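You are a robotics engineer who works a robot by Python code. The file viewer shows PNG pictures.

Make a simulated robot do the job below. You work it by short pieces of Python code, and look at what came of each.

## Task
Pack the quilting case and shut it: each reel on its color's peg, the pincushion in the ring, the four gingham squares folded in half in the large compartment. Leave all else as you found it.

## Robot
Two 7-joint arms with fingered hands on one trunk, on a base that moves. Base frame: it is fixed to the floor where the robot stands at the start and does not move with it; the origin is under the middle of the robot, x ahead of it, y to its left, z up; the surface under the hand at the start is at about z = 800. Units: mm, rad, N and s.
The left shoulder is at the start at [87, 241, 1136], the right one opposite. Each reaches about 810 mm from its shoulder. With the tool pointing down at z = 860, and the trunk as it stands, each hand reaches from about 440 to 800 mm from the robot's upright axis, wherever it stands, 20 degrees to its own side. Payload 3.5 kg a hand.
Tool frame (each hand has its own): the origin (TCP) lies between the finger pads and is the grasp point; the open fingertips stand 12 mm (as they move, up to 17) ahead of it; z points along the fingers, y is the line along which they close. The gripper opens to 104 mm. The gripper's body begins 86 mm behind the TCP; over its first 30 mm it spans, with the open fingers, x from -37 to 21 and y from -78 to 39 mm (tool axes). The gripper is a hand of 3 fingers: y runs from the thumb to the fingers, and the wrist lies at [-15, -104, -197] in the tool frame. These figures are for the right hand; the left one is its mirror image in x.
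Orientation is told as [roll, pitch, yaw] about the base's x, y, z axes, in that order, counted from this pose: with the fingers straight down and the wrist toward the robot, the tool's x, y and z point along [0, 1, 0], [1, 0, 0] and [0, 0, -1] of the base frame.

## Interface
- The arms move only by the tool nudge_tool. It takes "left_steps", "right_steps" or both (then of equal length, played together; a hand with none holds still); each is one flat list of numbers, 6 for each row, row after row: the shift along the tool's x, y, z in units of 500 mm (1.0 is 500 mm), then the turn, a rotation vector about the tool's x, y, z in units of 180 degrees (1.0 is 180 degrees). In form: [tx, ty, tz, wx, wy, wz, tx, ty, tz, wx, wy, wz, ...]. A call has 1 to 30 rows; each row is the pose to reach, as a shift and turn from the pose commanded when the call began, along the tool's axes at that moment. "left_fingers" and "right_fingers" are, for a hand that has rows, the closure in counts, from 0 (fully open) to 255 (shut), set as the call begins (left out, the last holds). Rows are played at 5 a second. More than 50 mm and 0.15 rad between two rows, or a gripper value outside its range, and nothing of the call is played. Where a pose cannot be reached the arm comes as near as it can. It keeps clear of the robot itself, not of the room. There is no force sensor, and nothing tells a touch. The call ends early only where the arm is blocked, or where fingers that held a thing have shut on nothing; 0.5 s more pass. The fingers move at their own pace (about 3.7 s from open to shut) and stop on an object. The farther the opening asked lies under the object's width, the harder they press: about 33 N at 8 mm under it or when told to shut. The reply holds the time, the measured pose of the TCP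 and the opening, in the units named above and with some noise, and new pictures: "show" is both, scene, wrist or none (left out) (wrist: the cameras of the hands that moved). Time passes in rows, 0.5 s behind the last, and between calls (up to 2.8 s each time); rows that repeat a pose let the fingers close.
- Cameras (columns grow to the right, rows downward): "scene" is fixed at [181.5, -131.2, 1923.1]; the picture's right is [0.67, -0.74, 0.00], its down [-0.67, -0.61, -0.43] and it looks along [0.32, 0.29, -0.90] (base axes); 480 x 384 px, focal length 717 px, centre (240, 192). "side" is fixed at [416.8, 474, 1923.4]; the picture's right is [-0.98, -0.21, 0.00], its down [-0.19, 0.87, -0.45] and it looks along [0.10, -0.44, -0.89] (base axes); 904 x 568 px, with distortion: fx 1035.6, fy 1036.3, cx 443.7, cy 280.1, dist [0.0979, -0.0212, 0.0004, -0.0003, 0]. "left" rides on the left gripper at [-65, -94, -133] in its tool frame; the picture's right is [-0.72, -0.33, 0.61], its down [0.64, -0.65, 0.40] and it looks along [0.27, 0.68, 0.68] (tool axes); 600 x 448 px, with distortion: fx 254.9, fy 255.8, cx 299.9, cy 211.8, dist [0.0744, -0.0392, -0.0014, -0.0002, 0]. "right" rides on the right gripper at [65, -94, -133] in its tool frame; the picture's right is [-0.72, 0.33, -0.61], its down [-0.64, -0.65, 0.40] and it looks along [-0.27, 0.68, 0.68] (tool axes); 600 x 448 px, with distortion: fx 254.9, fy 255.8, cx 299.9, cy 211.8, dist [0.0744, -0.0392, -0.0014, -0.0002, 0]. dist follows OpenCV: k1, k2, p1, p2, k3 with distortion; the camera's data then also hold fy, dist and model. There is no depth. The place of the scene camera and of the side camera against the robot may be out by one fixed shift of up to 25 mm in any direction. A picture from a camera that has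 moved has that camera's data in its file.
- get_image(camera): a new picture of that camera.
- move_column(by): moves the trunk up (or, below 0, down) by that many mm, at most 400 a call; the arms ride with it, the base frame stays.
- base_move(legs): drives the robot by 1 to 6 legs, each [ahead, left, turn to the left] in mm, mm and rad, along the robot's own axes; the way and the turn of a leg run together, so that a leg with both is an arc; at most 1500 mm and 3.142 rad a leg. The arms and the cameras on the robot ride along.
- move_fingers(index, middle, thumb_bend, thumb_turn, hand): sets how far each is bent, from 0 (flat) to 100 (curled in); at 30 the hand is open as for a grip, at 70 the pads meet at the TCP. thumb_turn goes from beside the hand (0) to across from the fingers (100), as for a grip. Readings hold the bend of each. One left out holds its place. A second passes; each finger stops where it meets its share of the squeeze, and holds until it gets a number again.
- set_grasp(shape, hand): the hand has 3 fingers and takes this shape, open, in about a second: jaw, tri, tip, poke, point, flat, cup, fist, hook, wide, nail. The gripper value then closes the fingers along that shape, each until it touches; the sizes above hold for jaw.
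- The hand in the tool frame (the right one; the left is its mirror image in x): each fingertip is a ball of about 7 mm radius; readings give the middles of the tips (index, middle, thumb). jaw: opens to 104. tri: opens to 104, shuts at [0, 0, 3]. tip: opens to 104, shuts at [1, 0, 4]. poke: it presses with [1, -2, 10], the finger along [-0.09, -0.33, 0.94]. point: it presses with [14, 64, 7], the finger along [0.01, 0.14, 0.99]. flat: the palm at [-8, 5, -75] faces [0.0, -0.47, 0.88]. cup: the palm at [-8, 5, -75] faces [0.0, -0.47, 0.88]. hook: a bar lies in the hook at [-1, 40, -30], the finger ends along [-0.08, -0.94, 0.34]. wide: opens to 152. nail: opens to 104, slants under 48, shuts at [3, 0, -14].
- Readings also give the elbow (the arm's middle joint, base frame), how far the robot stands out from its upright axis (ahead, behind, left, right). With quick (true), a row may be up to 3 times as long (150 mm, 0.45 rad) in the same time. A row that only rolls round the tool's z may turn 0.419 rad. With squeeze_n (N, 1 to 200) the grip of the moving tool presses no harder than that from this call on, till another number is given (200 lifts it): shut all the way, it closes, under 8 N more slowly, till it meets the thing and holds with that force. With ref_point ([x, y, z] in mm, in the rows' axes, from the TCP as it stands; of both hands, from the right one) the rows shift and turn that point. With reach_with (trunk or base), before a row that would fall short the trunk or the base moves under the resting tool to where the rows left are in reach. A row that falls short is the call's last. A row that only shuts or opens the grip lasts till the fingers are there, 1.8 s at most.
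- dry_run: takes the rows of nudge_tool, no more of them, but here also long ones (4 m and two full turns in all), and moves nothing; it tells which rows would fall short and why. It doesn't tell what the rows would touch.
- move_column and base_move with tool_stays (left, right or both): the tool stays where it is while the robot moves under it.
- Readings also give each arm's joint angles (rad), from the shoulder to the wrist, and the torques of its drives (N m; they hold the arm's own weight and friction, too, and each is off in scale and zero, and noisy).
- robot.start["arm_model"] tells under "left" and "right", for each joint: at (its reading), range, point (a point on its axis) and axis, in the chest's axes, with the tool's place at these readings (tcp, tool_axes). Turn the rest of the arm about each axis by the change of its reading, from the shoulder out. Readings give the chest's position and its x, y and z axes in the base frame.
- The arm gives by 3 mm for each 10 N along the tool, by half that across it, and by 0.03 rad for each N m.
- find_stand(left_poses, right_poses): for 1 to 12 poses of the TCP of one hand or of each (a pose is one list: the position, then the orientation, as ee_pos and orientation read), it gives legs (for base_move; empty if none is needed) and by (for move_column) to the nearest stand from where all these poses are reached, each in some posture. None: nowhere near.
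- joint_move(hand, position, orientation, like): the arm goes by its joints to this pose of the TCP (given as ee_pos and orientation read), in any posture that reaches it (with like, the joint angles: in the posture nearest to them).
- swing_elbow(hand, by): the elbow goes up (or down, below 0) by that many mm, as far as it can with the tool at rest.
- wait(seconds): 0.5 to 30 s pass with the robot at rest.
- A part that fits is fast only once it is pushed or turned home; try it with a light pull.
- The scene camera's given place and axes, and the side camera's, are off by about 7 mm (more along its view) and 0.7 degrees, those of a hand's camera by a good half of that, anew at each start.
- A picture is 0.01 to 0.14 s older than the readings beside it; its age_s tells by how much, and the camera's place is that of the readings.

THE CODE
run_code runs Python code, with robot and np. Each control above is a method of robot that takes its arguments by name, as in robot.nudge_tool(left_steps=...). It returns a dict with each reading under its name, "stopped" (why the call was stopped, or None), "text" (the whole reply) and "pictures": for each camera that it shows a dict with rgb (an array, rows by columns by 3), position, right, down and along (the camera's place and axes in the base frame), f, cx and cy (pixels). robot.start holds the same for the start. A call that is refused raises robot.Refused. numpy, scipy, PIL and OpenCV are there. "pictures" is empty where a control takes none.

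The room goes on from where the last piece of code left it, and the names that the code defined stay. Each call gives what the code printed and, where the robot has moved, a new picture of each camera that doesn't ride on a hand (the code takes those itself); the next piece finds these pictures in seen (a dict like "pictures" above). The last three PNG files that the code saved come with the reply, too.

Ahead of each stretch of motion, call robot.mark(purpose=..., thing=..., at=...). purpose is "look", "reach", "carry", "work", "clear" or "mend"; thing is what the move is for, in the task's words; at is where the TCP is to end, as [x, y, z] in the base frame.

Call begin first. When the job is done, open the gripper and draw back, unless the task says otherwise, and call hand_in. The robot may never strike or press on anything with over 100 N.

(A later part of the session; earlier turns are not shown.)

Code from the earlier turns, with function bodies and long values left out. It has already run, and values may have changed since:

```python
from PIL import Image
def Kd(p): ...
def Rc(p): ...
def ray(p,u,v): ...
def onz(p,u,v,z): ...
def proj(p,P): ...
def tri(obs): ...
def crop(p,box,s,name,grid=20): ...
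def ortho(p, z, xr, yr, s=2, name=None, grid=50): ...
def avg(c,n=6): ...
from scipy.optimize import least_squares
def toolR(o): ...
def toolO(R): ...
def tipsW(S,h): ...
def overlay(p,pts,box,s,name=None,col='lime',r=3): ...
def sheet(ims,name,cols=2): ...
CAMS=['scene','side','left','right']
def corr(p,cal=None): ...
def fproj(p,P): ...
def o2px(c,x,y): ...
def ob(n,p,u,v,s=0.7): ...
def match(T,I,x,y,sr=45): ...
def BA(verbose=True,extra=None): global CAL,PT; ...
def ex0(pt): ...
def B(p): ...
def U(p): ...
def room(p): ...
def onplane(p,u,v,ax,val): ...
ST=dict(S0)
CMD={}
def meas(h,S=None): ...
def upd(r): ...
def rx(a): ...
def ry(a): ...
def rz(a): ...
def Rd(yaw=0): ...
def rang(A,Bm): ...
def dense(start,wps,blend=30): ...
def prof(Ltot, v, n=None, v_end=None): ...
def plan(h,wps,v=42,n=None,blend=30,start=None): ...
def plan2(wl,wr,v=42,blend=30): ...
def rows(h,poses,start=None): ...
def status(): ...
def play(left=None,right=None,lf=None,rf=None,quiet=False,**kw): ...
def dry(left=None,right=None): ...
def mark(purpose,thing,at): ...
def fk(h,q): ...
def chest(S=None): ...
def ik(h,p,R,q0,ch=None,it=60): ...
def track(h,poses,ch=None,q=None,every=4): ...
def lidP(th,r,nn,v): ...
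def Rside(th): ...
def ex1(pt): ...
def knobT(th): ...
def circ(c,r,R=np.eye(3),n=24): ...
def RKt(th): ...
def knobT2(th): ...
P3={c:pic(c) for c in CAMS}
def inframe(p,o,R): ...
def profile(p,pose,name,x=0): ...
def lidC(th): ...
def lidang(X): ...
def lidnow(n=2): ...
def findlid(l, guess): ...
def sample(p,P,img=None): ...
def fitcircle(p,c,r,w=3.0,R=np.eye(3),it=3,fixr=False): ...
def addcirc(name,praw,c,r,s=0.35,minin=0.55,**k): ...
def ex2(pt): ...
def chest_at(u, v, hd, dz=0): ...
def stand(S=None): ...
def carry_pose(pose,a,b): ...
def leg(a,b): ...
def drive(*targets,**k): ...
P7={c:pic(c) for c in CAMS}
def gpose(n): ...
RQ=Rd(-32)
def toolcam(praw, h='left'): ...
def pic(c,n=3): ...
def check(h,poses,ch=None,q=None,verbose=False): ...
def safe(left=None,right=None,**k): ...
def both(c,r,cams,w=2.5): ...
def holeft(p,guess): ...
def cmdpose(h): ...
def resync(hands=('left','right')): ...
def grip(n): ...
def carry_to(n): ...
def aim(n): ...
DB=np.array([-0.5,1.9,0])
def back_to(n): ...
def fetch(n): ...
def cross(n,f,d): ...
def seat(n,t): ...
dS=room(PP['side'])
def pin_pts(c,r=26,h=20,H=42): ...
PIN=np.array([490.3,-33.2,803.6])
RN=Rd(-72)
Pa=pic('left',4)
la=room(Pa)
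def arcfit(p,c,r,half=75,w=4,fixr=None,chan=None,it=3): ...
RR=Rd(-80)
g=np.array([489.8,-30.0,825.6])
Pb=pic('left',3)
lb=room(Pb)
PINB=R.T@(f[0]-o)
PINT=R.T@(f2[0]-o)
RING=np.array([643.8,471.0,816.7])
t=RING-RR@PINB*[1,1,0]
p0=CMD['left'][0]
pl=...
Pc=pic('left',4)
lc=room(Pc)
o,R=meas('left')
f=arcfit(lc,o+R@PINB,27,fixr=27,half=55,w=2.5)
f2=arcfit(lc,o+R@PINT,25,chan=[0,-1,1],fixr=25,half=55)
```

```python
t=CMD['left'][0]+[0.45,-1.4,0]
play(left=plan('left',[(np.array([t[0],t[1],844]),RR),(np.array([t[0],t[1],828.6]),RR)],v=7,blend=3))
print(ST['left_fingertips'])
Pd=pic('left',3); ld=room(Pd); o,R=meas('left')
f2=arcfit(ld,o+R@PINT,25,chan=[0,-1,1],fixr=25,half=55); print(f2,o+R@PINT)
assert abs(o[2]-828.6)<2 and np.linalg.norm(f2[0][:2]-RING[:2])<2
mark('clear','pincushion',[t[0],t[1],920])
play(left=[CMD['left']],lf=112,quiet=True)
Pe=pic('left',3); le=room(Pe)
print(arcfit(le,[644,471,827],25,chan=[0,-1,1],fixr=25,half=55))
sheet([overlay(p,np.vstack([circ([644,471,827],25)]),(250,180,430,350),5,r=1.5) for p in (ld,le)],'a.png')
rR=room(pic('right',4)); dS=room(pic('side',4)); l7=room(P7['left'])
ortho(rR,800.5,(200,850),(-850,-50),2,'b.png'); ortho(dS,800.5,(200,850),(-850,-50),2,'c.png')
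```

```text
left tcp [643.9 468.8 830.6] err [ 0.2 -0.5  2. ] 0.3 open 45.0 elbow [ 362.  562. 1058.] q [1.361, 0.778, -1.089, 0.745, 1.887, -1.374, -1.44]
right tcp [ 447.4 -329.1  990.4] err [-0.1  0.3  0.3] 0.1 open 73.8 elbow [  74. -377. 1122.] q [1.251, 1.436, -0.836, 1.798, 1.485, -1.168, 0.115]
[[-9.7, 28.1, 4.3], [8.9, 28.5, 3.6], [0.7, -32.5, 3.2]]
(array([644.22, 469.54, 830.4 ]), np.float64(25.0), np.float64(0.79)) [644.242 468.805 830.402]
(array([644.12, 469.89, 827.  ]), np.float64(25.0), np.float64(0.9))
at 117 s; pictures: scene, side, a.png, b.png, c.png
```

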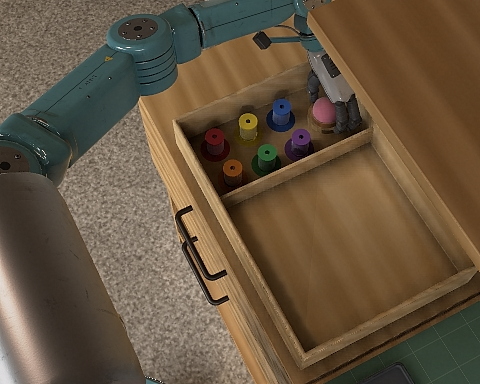

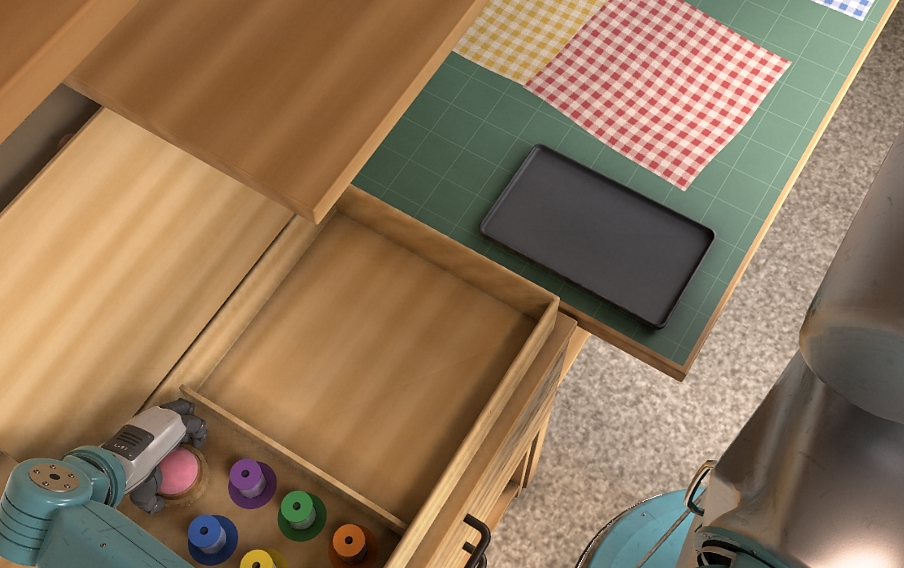

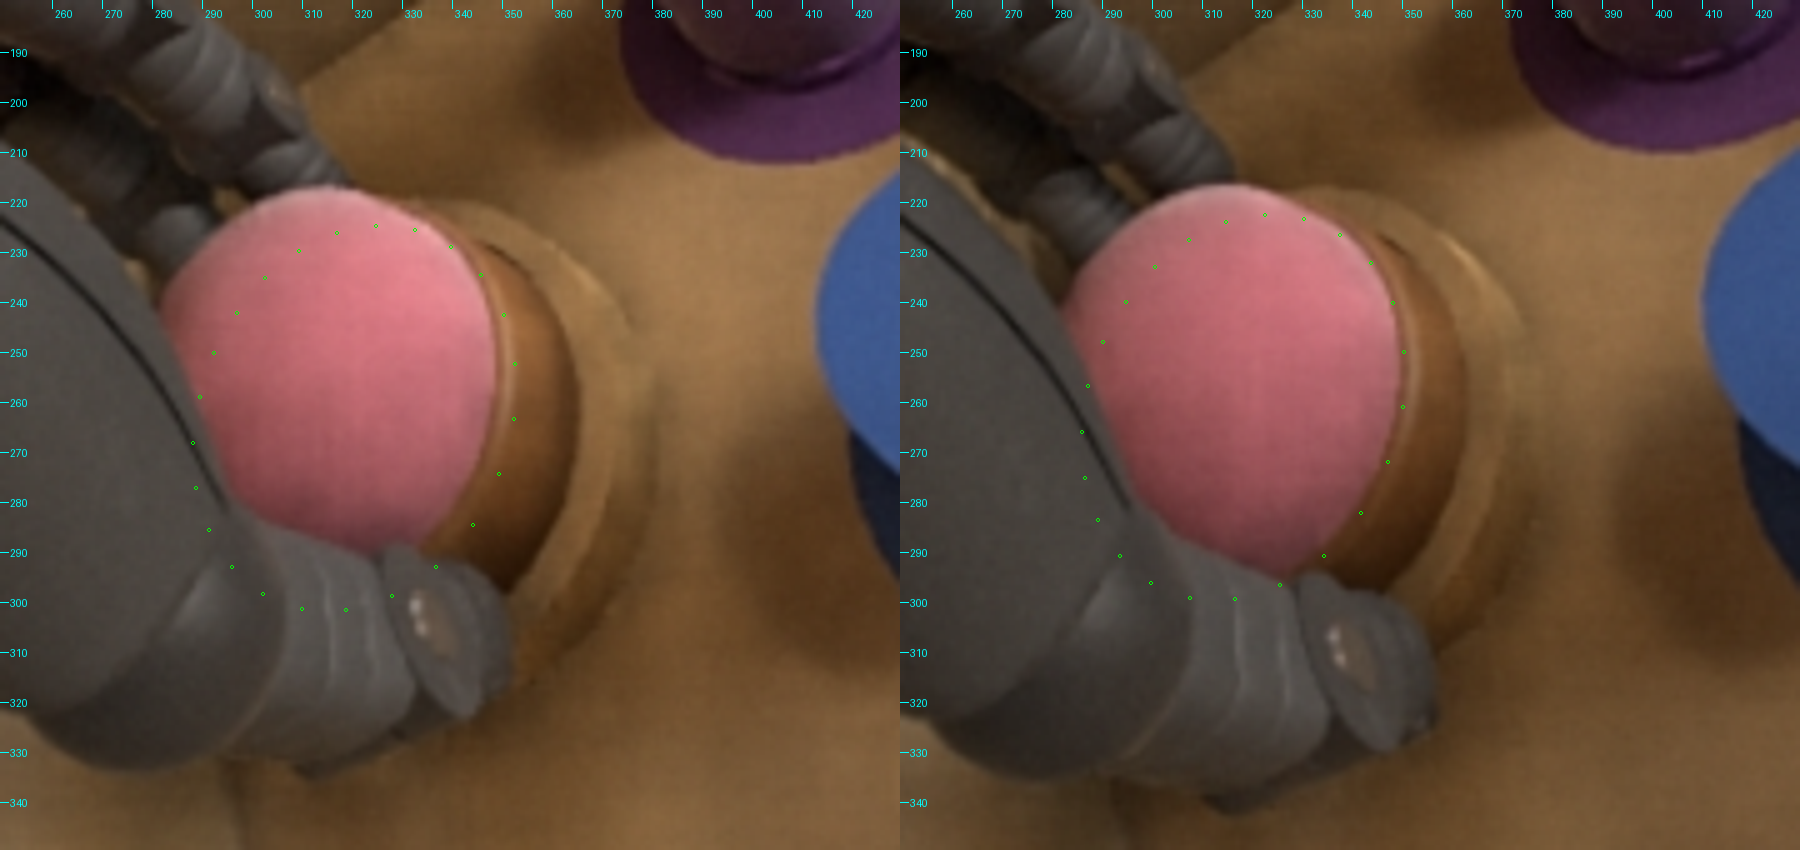

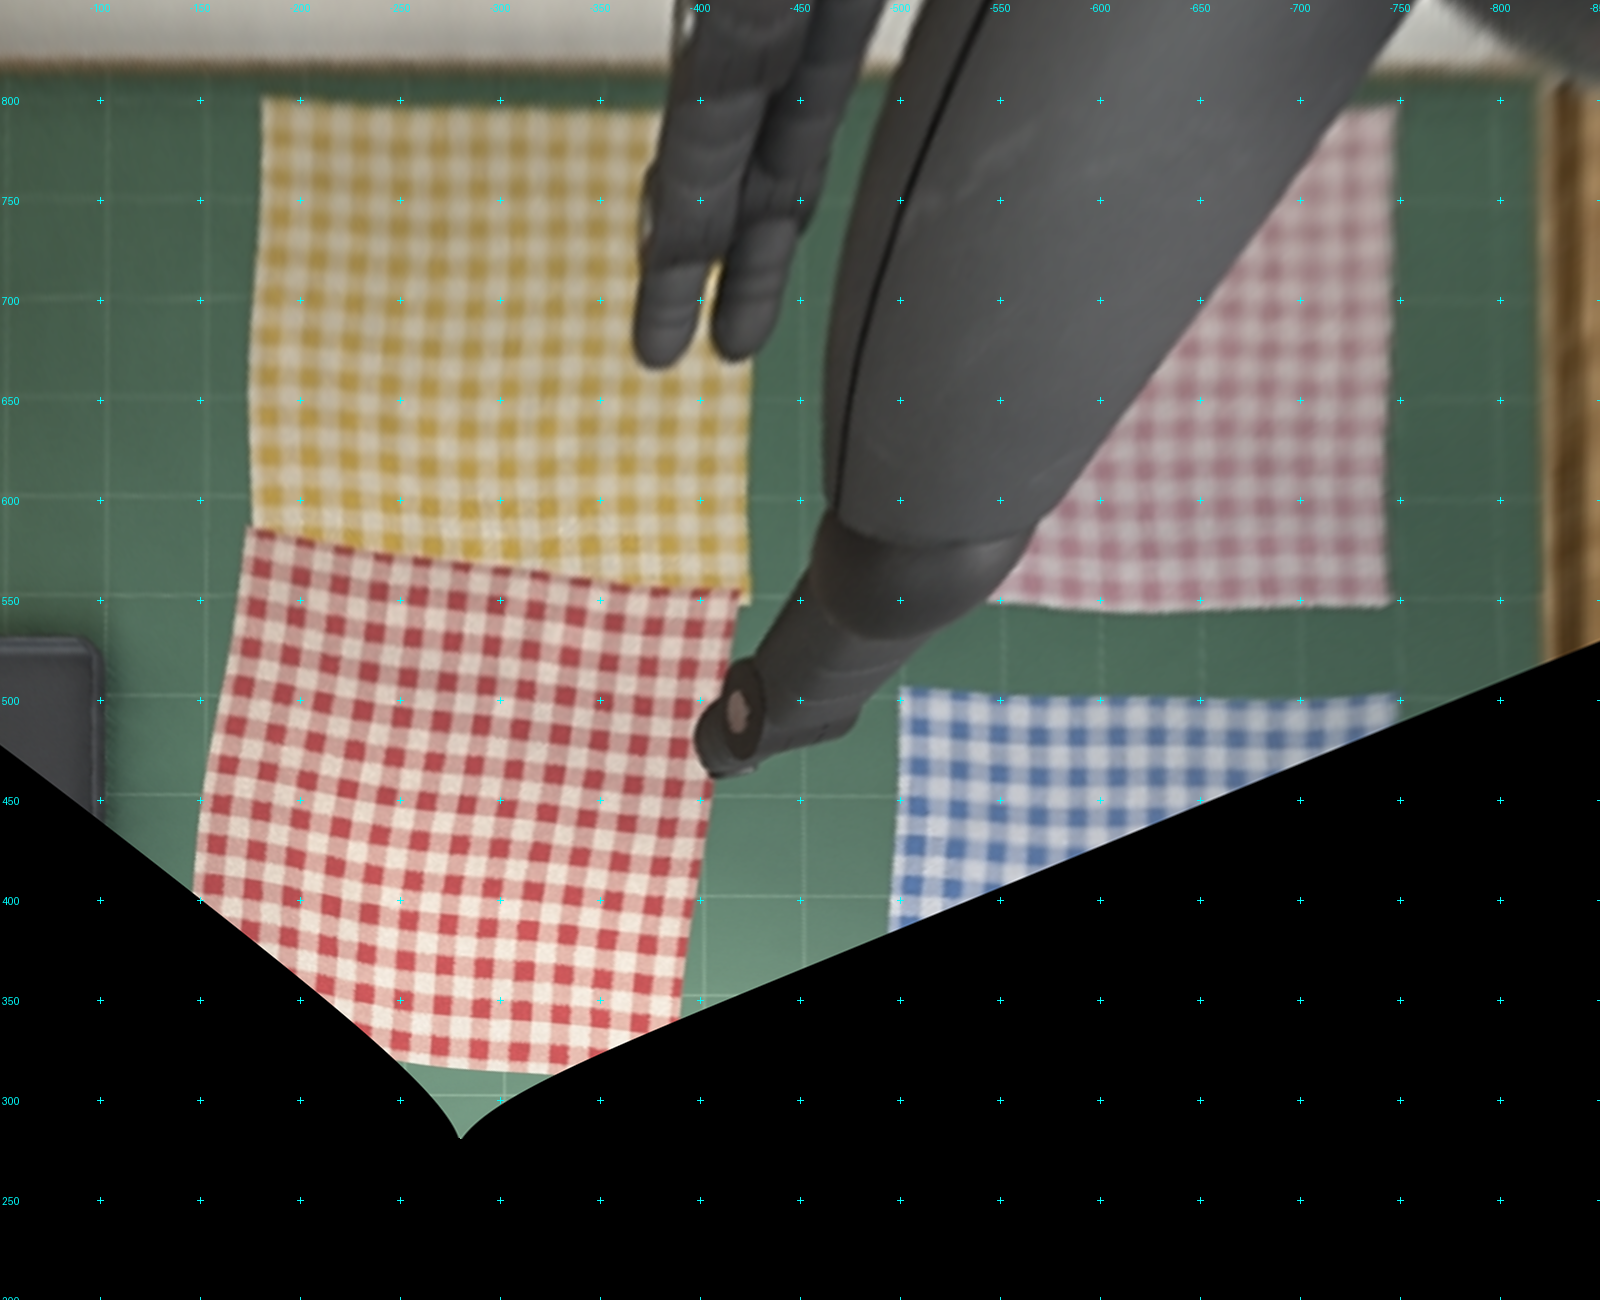

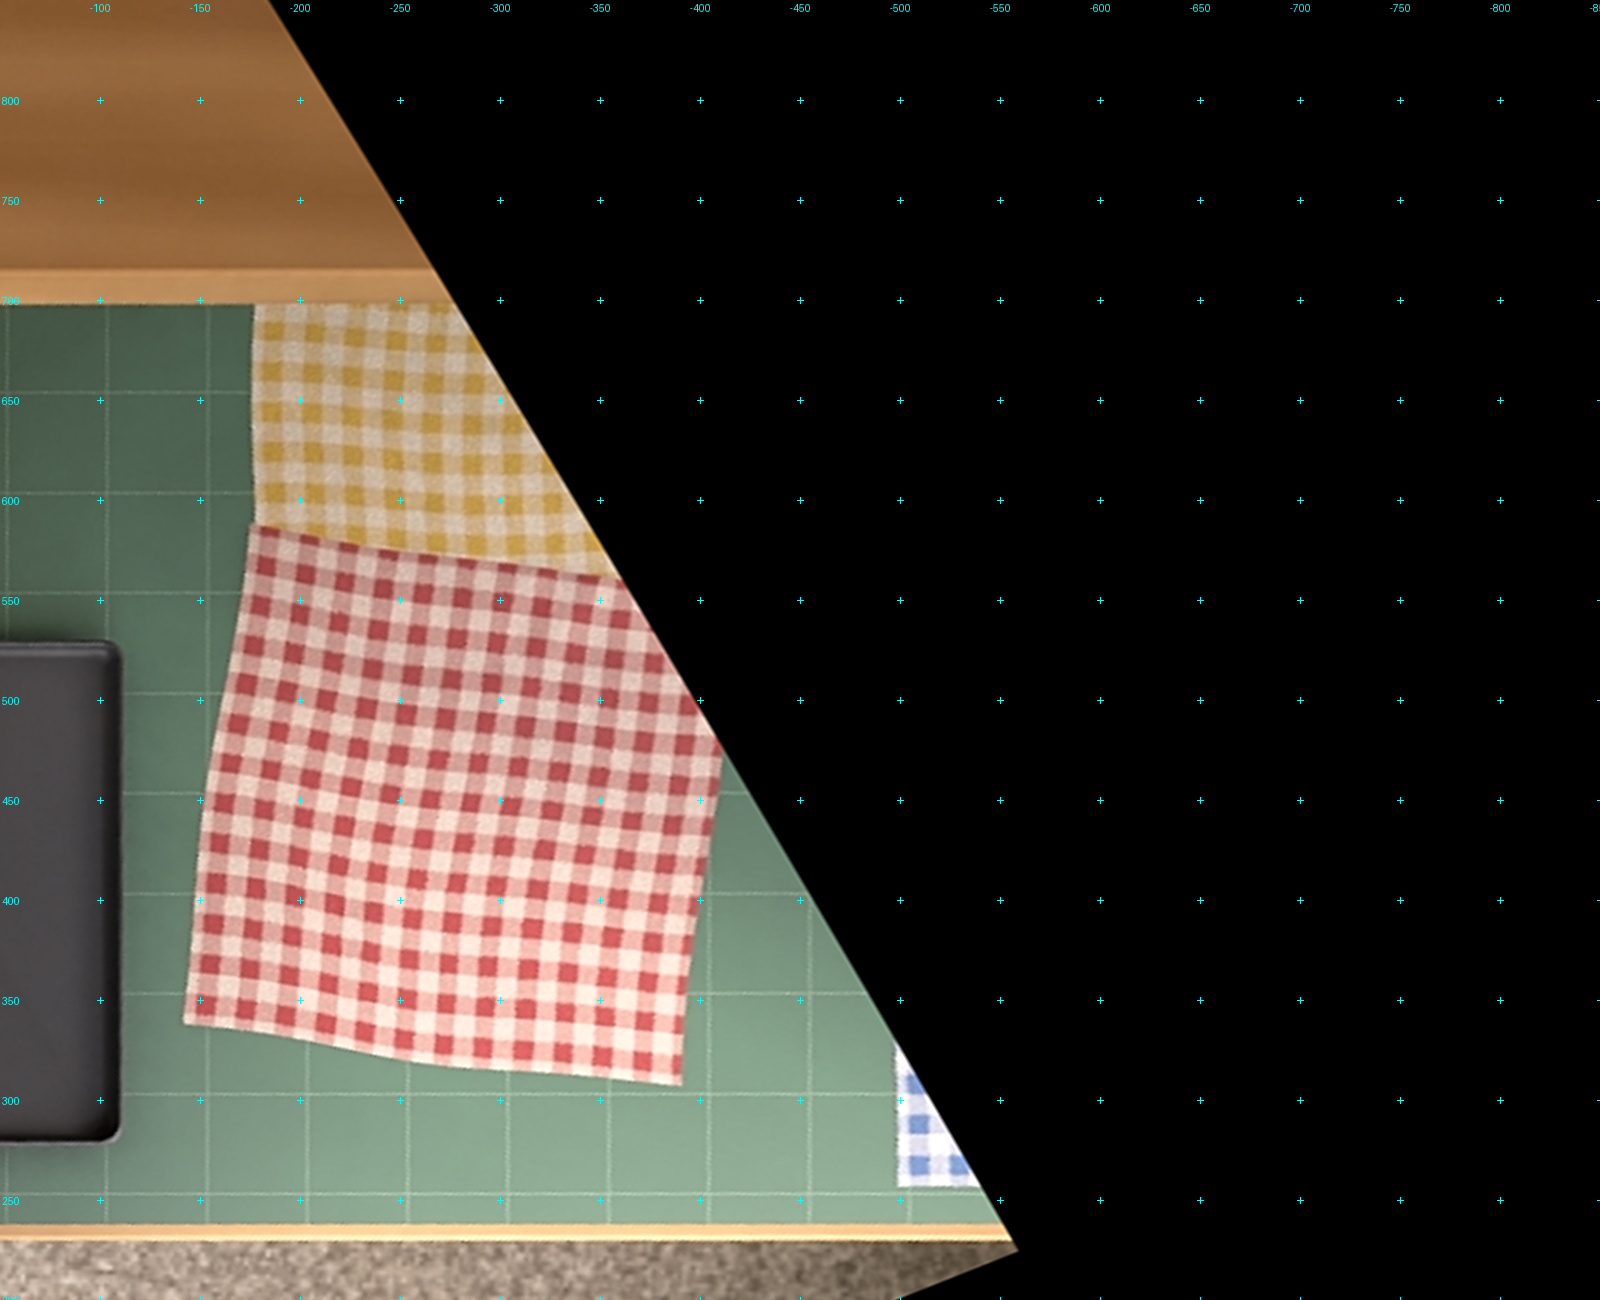

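```python
resync(['right'])
CL={'red':np.array([[338,-142],[307,-391],[555,-421],[588,-175.]])}   # FL FR BR BL
def pinches(C,sep=200):
    a=(C[0]+C[3])/2; b=(C[1]+C[2])/2; m=(a+b)/2; d=(a-b)/np.linalg.norm(a-b)
    return m+d*sep/2,m-d*sep/2,np.degrees(np.arctan2(-d[0],d[1]))
a,b,yw=pinches(CL['red']); print(a,b,yw)
A=stand(); SR=np.array([-20,-281,0.])
tl=carry_pose(([*a,950],Rd(yw)),SR,A); tr=carry_pose(([*b,950],Rd(yw)),SR,A); print(tl[0],tr[0])
p0,Rr=CMD['left']
pl,pr=plan2([(p0+[0,0,70],Rr),(p0+[-25,-35,110],Rd(-72)),tl],[tr],blend=22)
check('left',pl,verbose=True);check('right',pr,verbose=True); dry(pl,pr)
# the later poses, as they would lie to the robot
def emul(stand_,L,Rr_):
    L=[carry_pose(x,stand_,A) for x in L]; Rr_=[carry_pose(x,stand_,A) for x in Rr_]
    l,r=plan2([tl]+L,[tr]+Rr_); check('left',l,verbose=True); check('right',r,verbose=True); print(robot.dry_run(left_steps=rows('left',l[::max(1,len(l)//29+1)]+[l[-1]]),right_steps=rows('right',r[::max(1,len(r)//29+1)]+[r[-1]]))['text'].split('\n')[0:3])
emul(SR,[([*a,811],Rd(yw)),([480,-181,1020],Rd())],[([*b,811],Rd(yw)),([480,-381,1020],Rd())])
SC=np.array([-20,251,0.]); RT=ry(-15)@Rd()
emul(SC,[([480,351,1020],Rd()),([650,351,915],RT),([505,351,820],RT)],[([480,151,1020],Rd()),([650,151,915],RT),([505,151,820],RT)])
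emul(np.array([-20,-624,0.]),[([380,-524,811],Rd()),([380,-524,950],Rd()),([675,-524,950],Rd()),([675,-524,811],Rd())],[([380,-724,811],Rd()),([380,-724,950],Rd()),([675,-724,950],Rd()),([675,-724,811],Rd())])
```

```text
[ 459.823 -183.075] [ 434.177 -381.425] -7.367069643401772
[487.412 203.32  950.   ] [435.173  10.263 950.   ]
left worst 0.2 wrist dist 314 559 qmin [ 1.38  0.63 -1.31  0.78  0.88 -1.65 -1.41] qmax [ 1.56  1.07 -1.09  2.21  1.88 -1.09  1.33] elbow z 1063.0 1098.0 wrist zmax 1147.0
right worst 0.2 wrist dist 282 398 qmin [ 1.25  0.53 -1.2   1.84  0.79 -1.98  0.17] qmax [ 1.44  1.43 -0.84  2.33  1.46 -1.17  1.55] elbow z 1052.0 1122.0 wrist zmax 1187.0
every row is in reach
left fingertips at the last pose, as now bent (base frame): [[552.0, -3.0, 946.0], [563.0, 11.0, 946.0], [496.0, 47.0, 947.0]]
right fingertips at the last pose, as now bent (base frame): [[451.0, -158.0, 946.0], [442.0, -173.0, 946.0], [377.0, -113.0, 947.0]]
left worst 0.2 wrist dist 314 548 qmin [ 1.29  0.53 -1.45  0.9   0.54 -1.84 -1.32] qmax [ 1.65  1.06 -1.09  2.21  1.88 -0.96  1.35] elbow z 1021.0 1117.0 wrist zmax 1217.0
right worst 0.2 wrist dist 282 396 qmin [ 1.18  0.51 -1.38  1.85  0.44 -1.98  0.19] qmax [ 1.56  1.43 -0.84  2.33  1.45 -1.17  1.55] elbow z 993.0 1122.0 wrist zmax 1217.0
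['every row is in reach', 'left fingertips at the last pose, as now bent (base frame): [[574.0, -7.0, 1016.0], [583.0, 9.0, 1016.0], [512.0, 36.0, 1017.0]]', 'right fingertips at the last pose, as now bent (base frame): [[494.0, -174.0, 1016.0], [487.0, -190.0, 1016.0], [414.0, -139.0, 1017.0]]']
left worst 0.3 wrist dist 316 547 qmin [ 1.22  0.47 -1.52  0.9   0.16 -1.79 -1.31] qmax [ 1.64  1.06 -1.09  2.2   1.88 -0.97  1.51] elbow z 1001.0 1114.0 wrist zmax 1205.0
right worst 0.2 wrist dist 282 438 qmin [ 1.11  0.46 -1.38  1.64  0.12 -1.98  0.19] qmax [ 1.53  1.43 -0.84  2.33  1.45 -1.17  1.46] elbow z 978.0 1122.0 wrist zmax 1203.0
['every row is in reach', 'left fingertips at the last pose, as now bent (base frame): [[596.0, -18.0, 825.0], [605.0, -3.0, 826.0], [536.0, 23.0, 807.0]]', 'right fingertips at the last pose, as now bent (base frame): [[516.0, -185.0, 827.0], [509.0, -201.0, 827.0], [439.0, -152.0, 805.0]]']
left worst 0.3 wrist dist 247 547 qmin [ 1.23  0.23 -1.53  0.9   0.43 -1.97 -1.31] qmax [ 1.58  1.06 -1.09  2.47  1.88 -0.97  1.62] elbow z 1004.0 1093.0 wrist zmax 1147.0
right worst 0.1 wrist dist 243 534 qmin [ 1.15  0.24 -1.44  1.02  0.4  -1.98  0.19] qmax [ 1.57  1.43 -0.84  2.48  1.45 -1.07  1.56] elbow z 989.0 1122.0 wrist zmax 1186.0
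['every row is in reach', 'left fingertips at the last pose, as now bent (base frame): [[746.0, -97.0, 807.0], [756.0, -82.0, 807.0], [685.0, -55.0, 808.0]]', 'right fingertips at the last pose, as now bent (base frame): [[667.0, -265.0, 807.0], [660.0, -280.0, 807.0], [587.0, -229.0, 808.0]]']
at 117 s; pictures: scene, side
```

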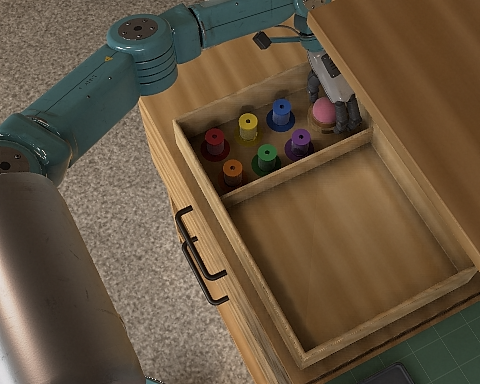

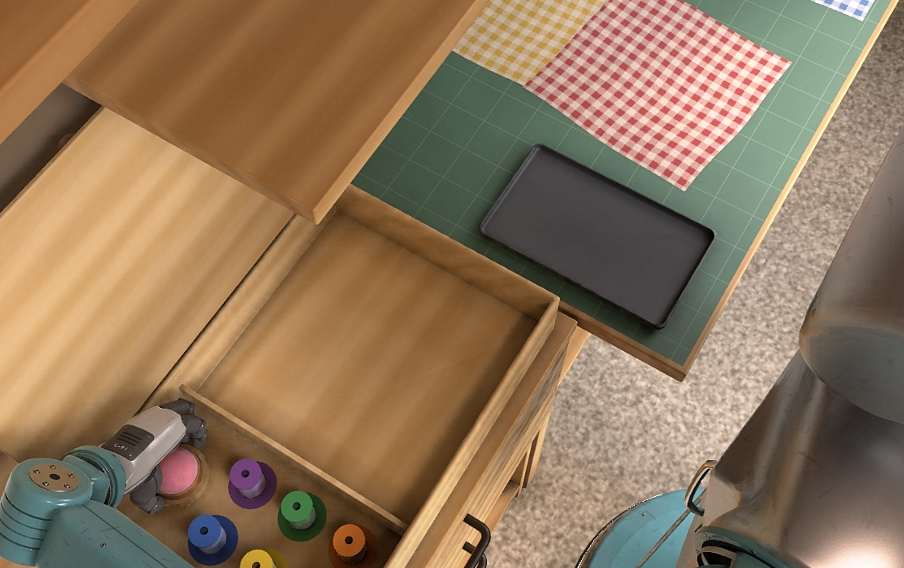

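```python
print('room corner',onz(room(P3['left']),222,81,800),onz(room(P3['left']),254,12,800),'floor edge',onz(room(P7['left']),422,52,0),onz(room(P7['left']),500,8,0))
mark('reach','red gingham square',[*a,811])
safe(pl,pr,lf=112,rf=150)
PC={c:pic(c) for c in CAMS}
r=drive(SR)
P8={c:pic(c) for c in CAMS}
l8,r8,d8=[room(P8[c]) for c in ('left','right','side')]
ortho(l8,801,(200,850),(-650,50),1.4,'a.png'); ortho(r8,801,(200,850),(-850,-150),1.4,'b.png'); sheet([Image.open('a.png').copy(),Image.open('b.png').copy()],'a.png')
sheet([overlay(l8,[],(0,0,600,448),1),overlay(r8,[],(0,0,600,448),1),overlay(room(PC['side']),[],(120,420,420,568),2),overlay(room(P8['scene']),[],(160,50,400,220),3)],'b.png')
```

```text
room corner [  809.939 -1379.886   800.   ] [  403.601 -1358.976   800.   ] floor edge [  214.656 -1453.794     0.   ] [ -145.089 -1430.039     0.   ]
left tcp [487.5 203.5 949.8] err [ 0.1  0.2 -0.2] 0.2 open 58.7 elbow [ 393.  519. 1086.] q [1.539, 0.627, -1.288, 2.208, 0.873, -1.663, 1.318]
right tcp [435.5  10.9 949.9] err [ 0.3  0.6 -0.1] 0.3 open 42.5 elbow [ 297. -249. 1092.] q [1.576, 0.565, -1.339, 2.283, 0.873, -1.88, 1.649]
legs [[11.953, -452.776, 0.136]] stopped None stand [ -19.4 -268.1   -0.2]
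left tcp [ 459.9 -172.8  949.8] err [-0.1 -0.2  0.1] 0.1 open 58.7 elbow [ 324.  127. 1086.] q [1.539, 0.628, -1.288, 2.208, 0.873, -1.662, 1.316]
right tcp [ 433.9 -371.1  949.5] err [-0.2  0.2 -0.1] 0.0 open 42.5 elbow [ 333. -646. 1092.] q [1.574, 0.564, -1.339, 2.279, 0.876, -1.883, 1.644]
at 123 s; pictures: scene, side, a.png, b.png
```

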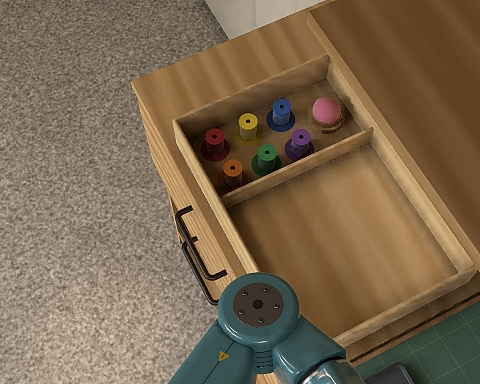

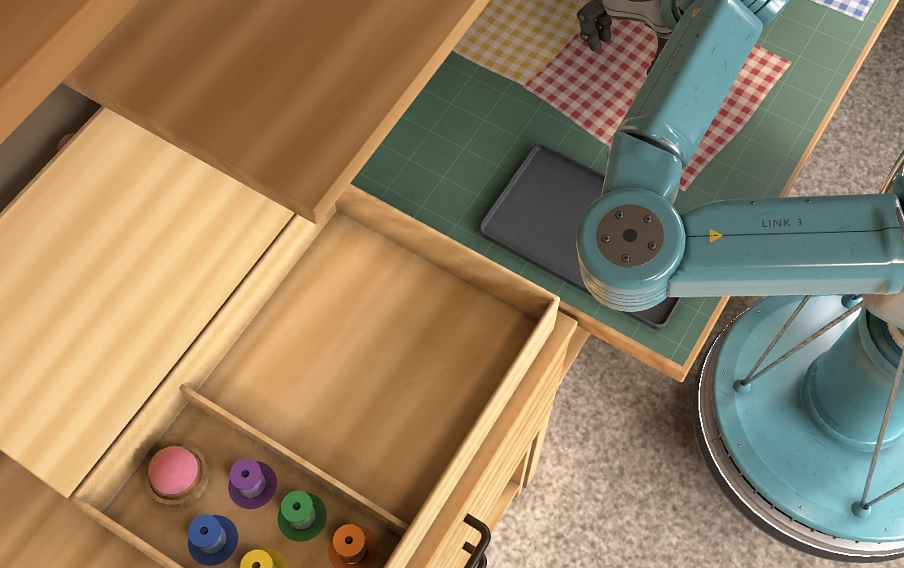

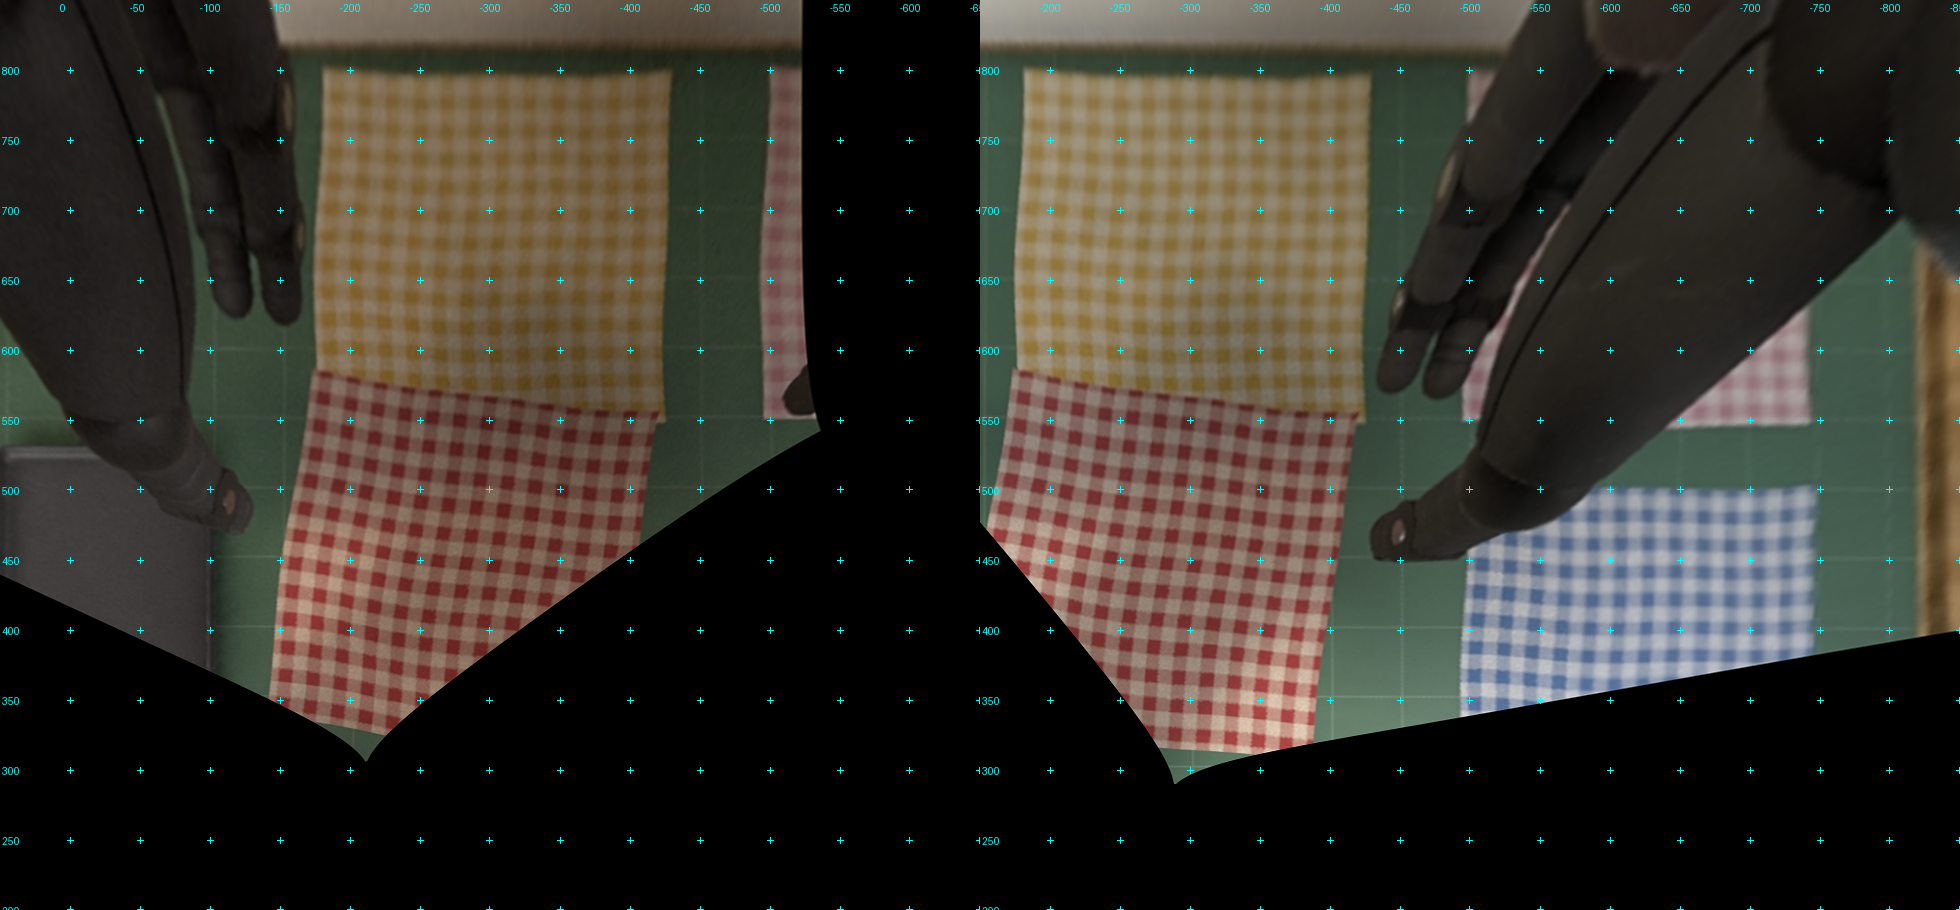

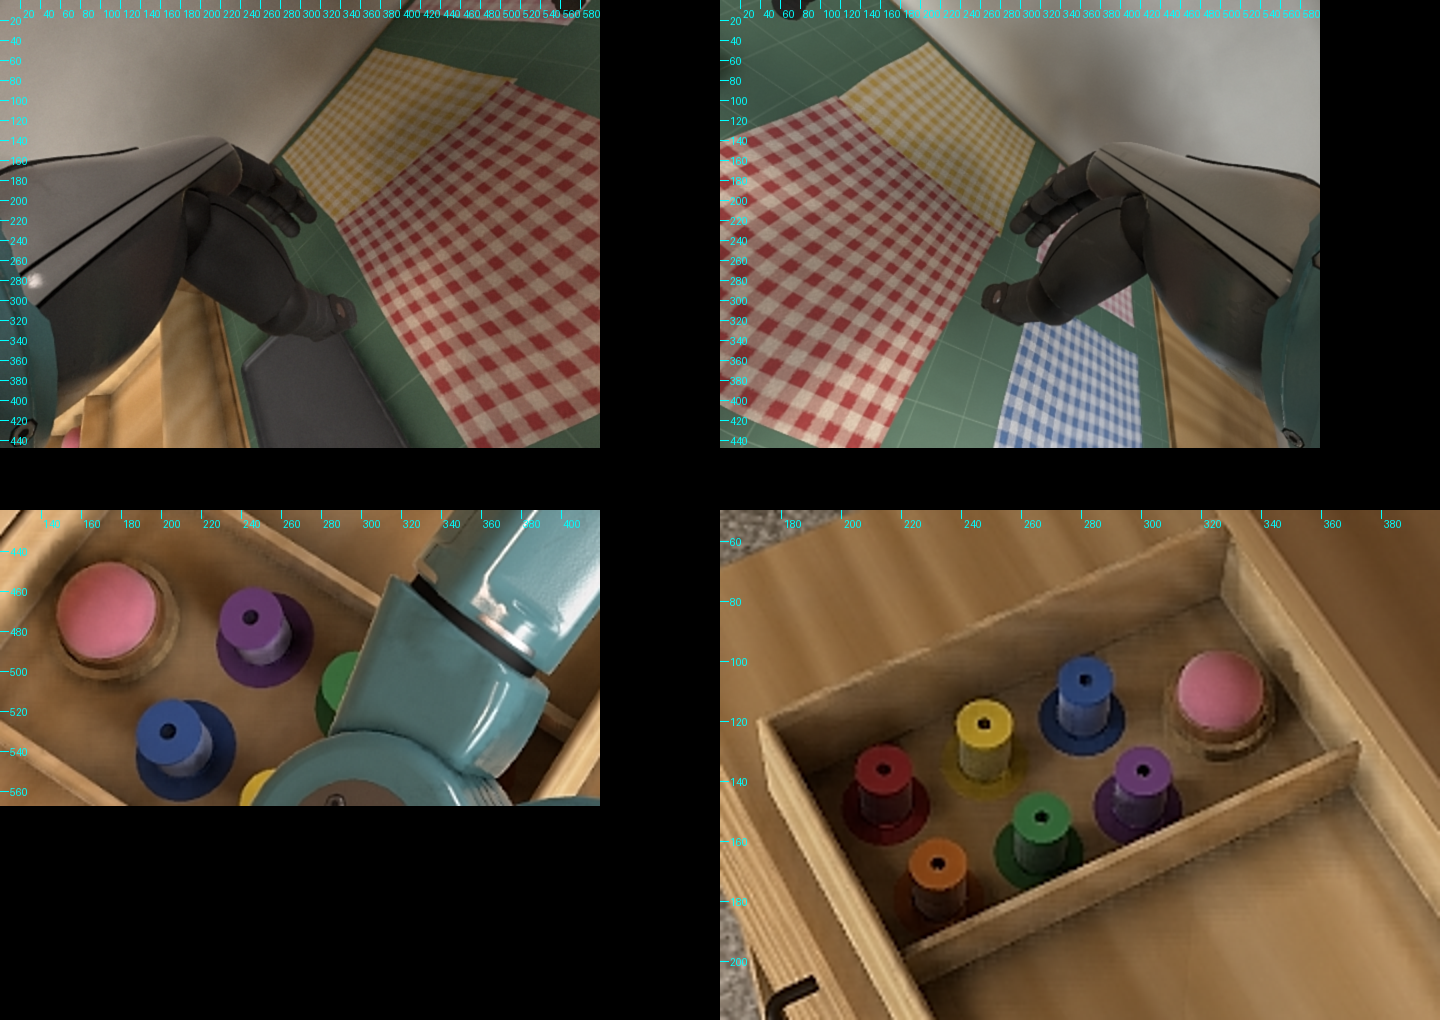

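```python
a=np.array([458.3,-182.5]); b=np.array([432.5,-380.7]); RY=Rd(-7.4)
mark('reach','red gingham square',[*a,811])
pl,pr=plan2([([*a,860],RY),([*a,825],RY),([*a,811.5],RY)],[([*b,860],RY),([*b,825],RY),([*b,811.5],RY)],v=28,blend=20)
safe(pl,pr,lf=165,rf=165)
print(ST['left_fingertips'],ST['right_fingertips'],ST['left_joint torques'],ST['right_joint torques'])
def two(name='a.png',box=(150,100,600,448),s=2):
    L=pic('left',2);Rr=pic('right',2); bx=(600-box[2],box[1],600-box[0],box[3])
    sheet([overlay(room(L),[],box,s),overlay(room(Rr),[],bx,s)],name); return L,Rr
L,Rr=two()
```

```text
left tcp [ 458.3 -183.4  812. ] err [-0.  -0.9  0.5] 0.2 open 38.2 elbow [ 303.  120. 1014.] q [1.276, 0.606, -1.491, 2.096, 0.497, -1.452, 1.372]
right tcp [ 432.7 -380.7  812.5] err [ 0.2 -0.   1. ] 0.3 open 36.4 elbow [ 309. -660. 1034.] q [1.372, 0.616, -1.637, 2.197, 0.503, -1.632, 1.721]
[[-8.4, 25.9, 4.6], [8.7, 24.5, 3.4], [0.4, -25.7, 2.8]] [[6.0, 24.6, 3.7], [-11.4, 25.4, 1.4], [-0.5, -25.4, 2.6]] [10.12, 1.86, 5.02, 1.56, -0.45, 0.21, 0.05] [9.55, 0.66, 4.0, 1.42, -0.44, -0.02, -0.03]
at 124 s; pictures: scene, side, a.png
```

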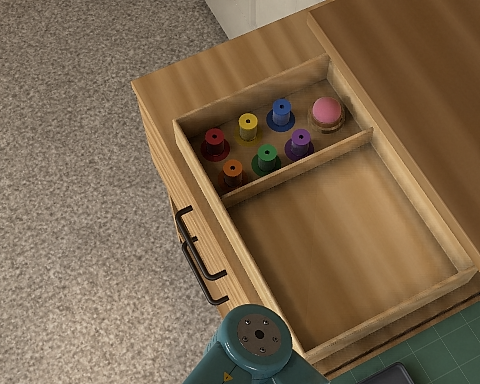

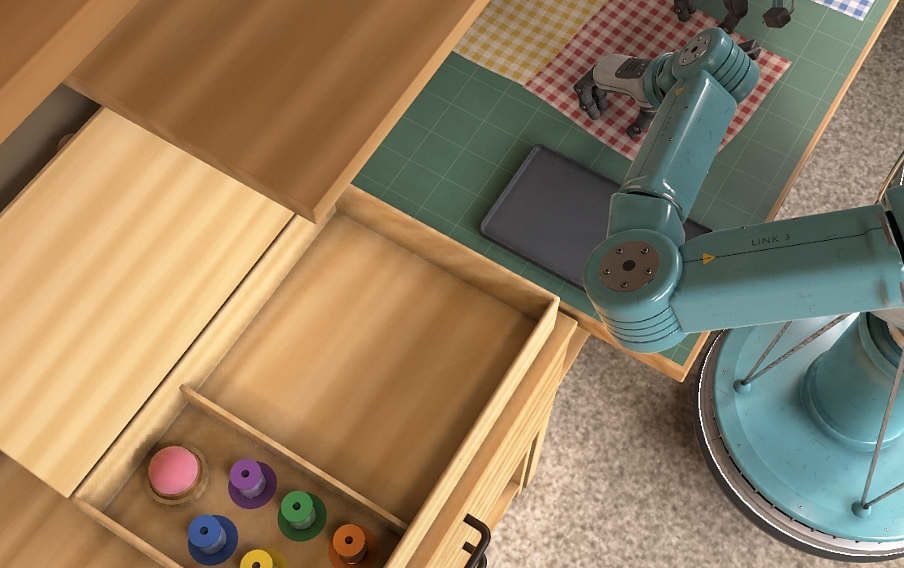

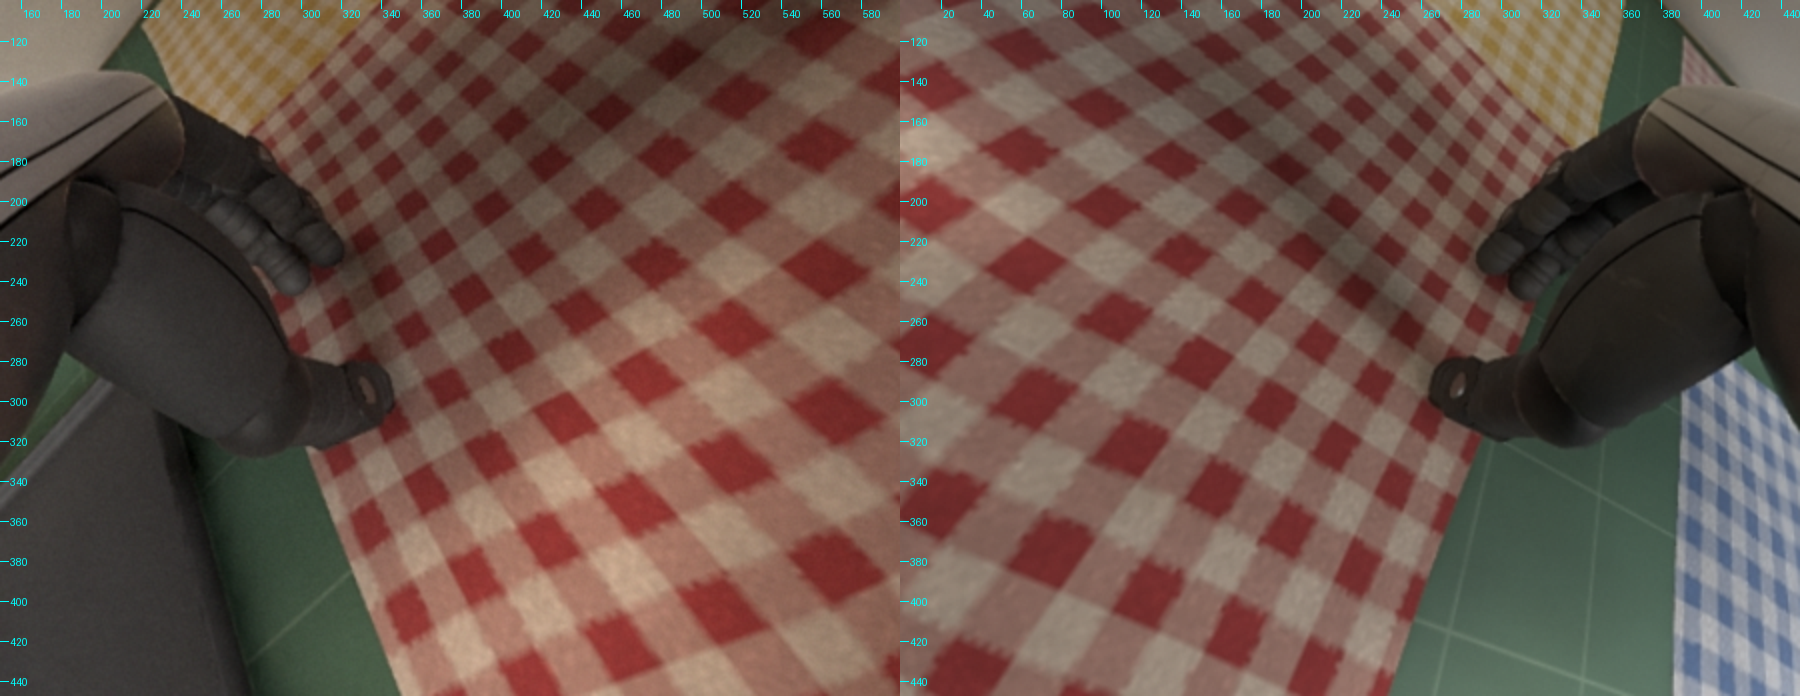

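```python
mark('work','red gingham square',[*a,811])
play([(np.array([*a,810.5]),RY)]*7,[(np.array([*b,810.8]),RY)]*7,lf=255,rf=255,squeeze_n=12)
print(ST['left_fingertips'],ST['right_fingertips'],ST['left_joint torques'],ST['right_joint torques'])
L,Rr=two()
overlay(room(pic('side',2)),[],(480,0,820,220),4,'b.png')
```

```text
left tcp [ 457.6 -183.5  812.7] err [-0.7 -1.   2.2] 0.3 open 1.1 elbow [ 303.  120. 1014.] q [1.276, 0.606, -1.489, 2.098, 0.499, -1.452, 1.372]
right tcp [ 432.1 -380.   813.1] err [-0.4  0.7  2.3] 0.2 open 0.0 elbow [ 309. -660. 1034.] q [1.372, 0.616, -1.635, 2.197, 0.504, -1.63, 1.721]
[[-9.8, 6.2, 5.6], [8.7, 5.9, 4.2], [0.3, -12.5, 3.8]] [[5.9, 4.9, 5.7], [-11.7, 3.0, 4.6], [0.0, -11.2, 4.4]] [9.6, 2.24, 4.2, 1.06, -0.44, -0.01, 0.07] [8.47, 0.79, 2.8, 0.72, 0.0, -0.27, -0.11]
at 128 s; pictures: scene, side, a.png, b.png
```

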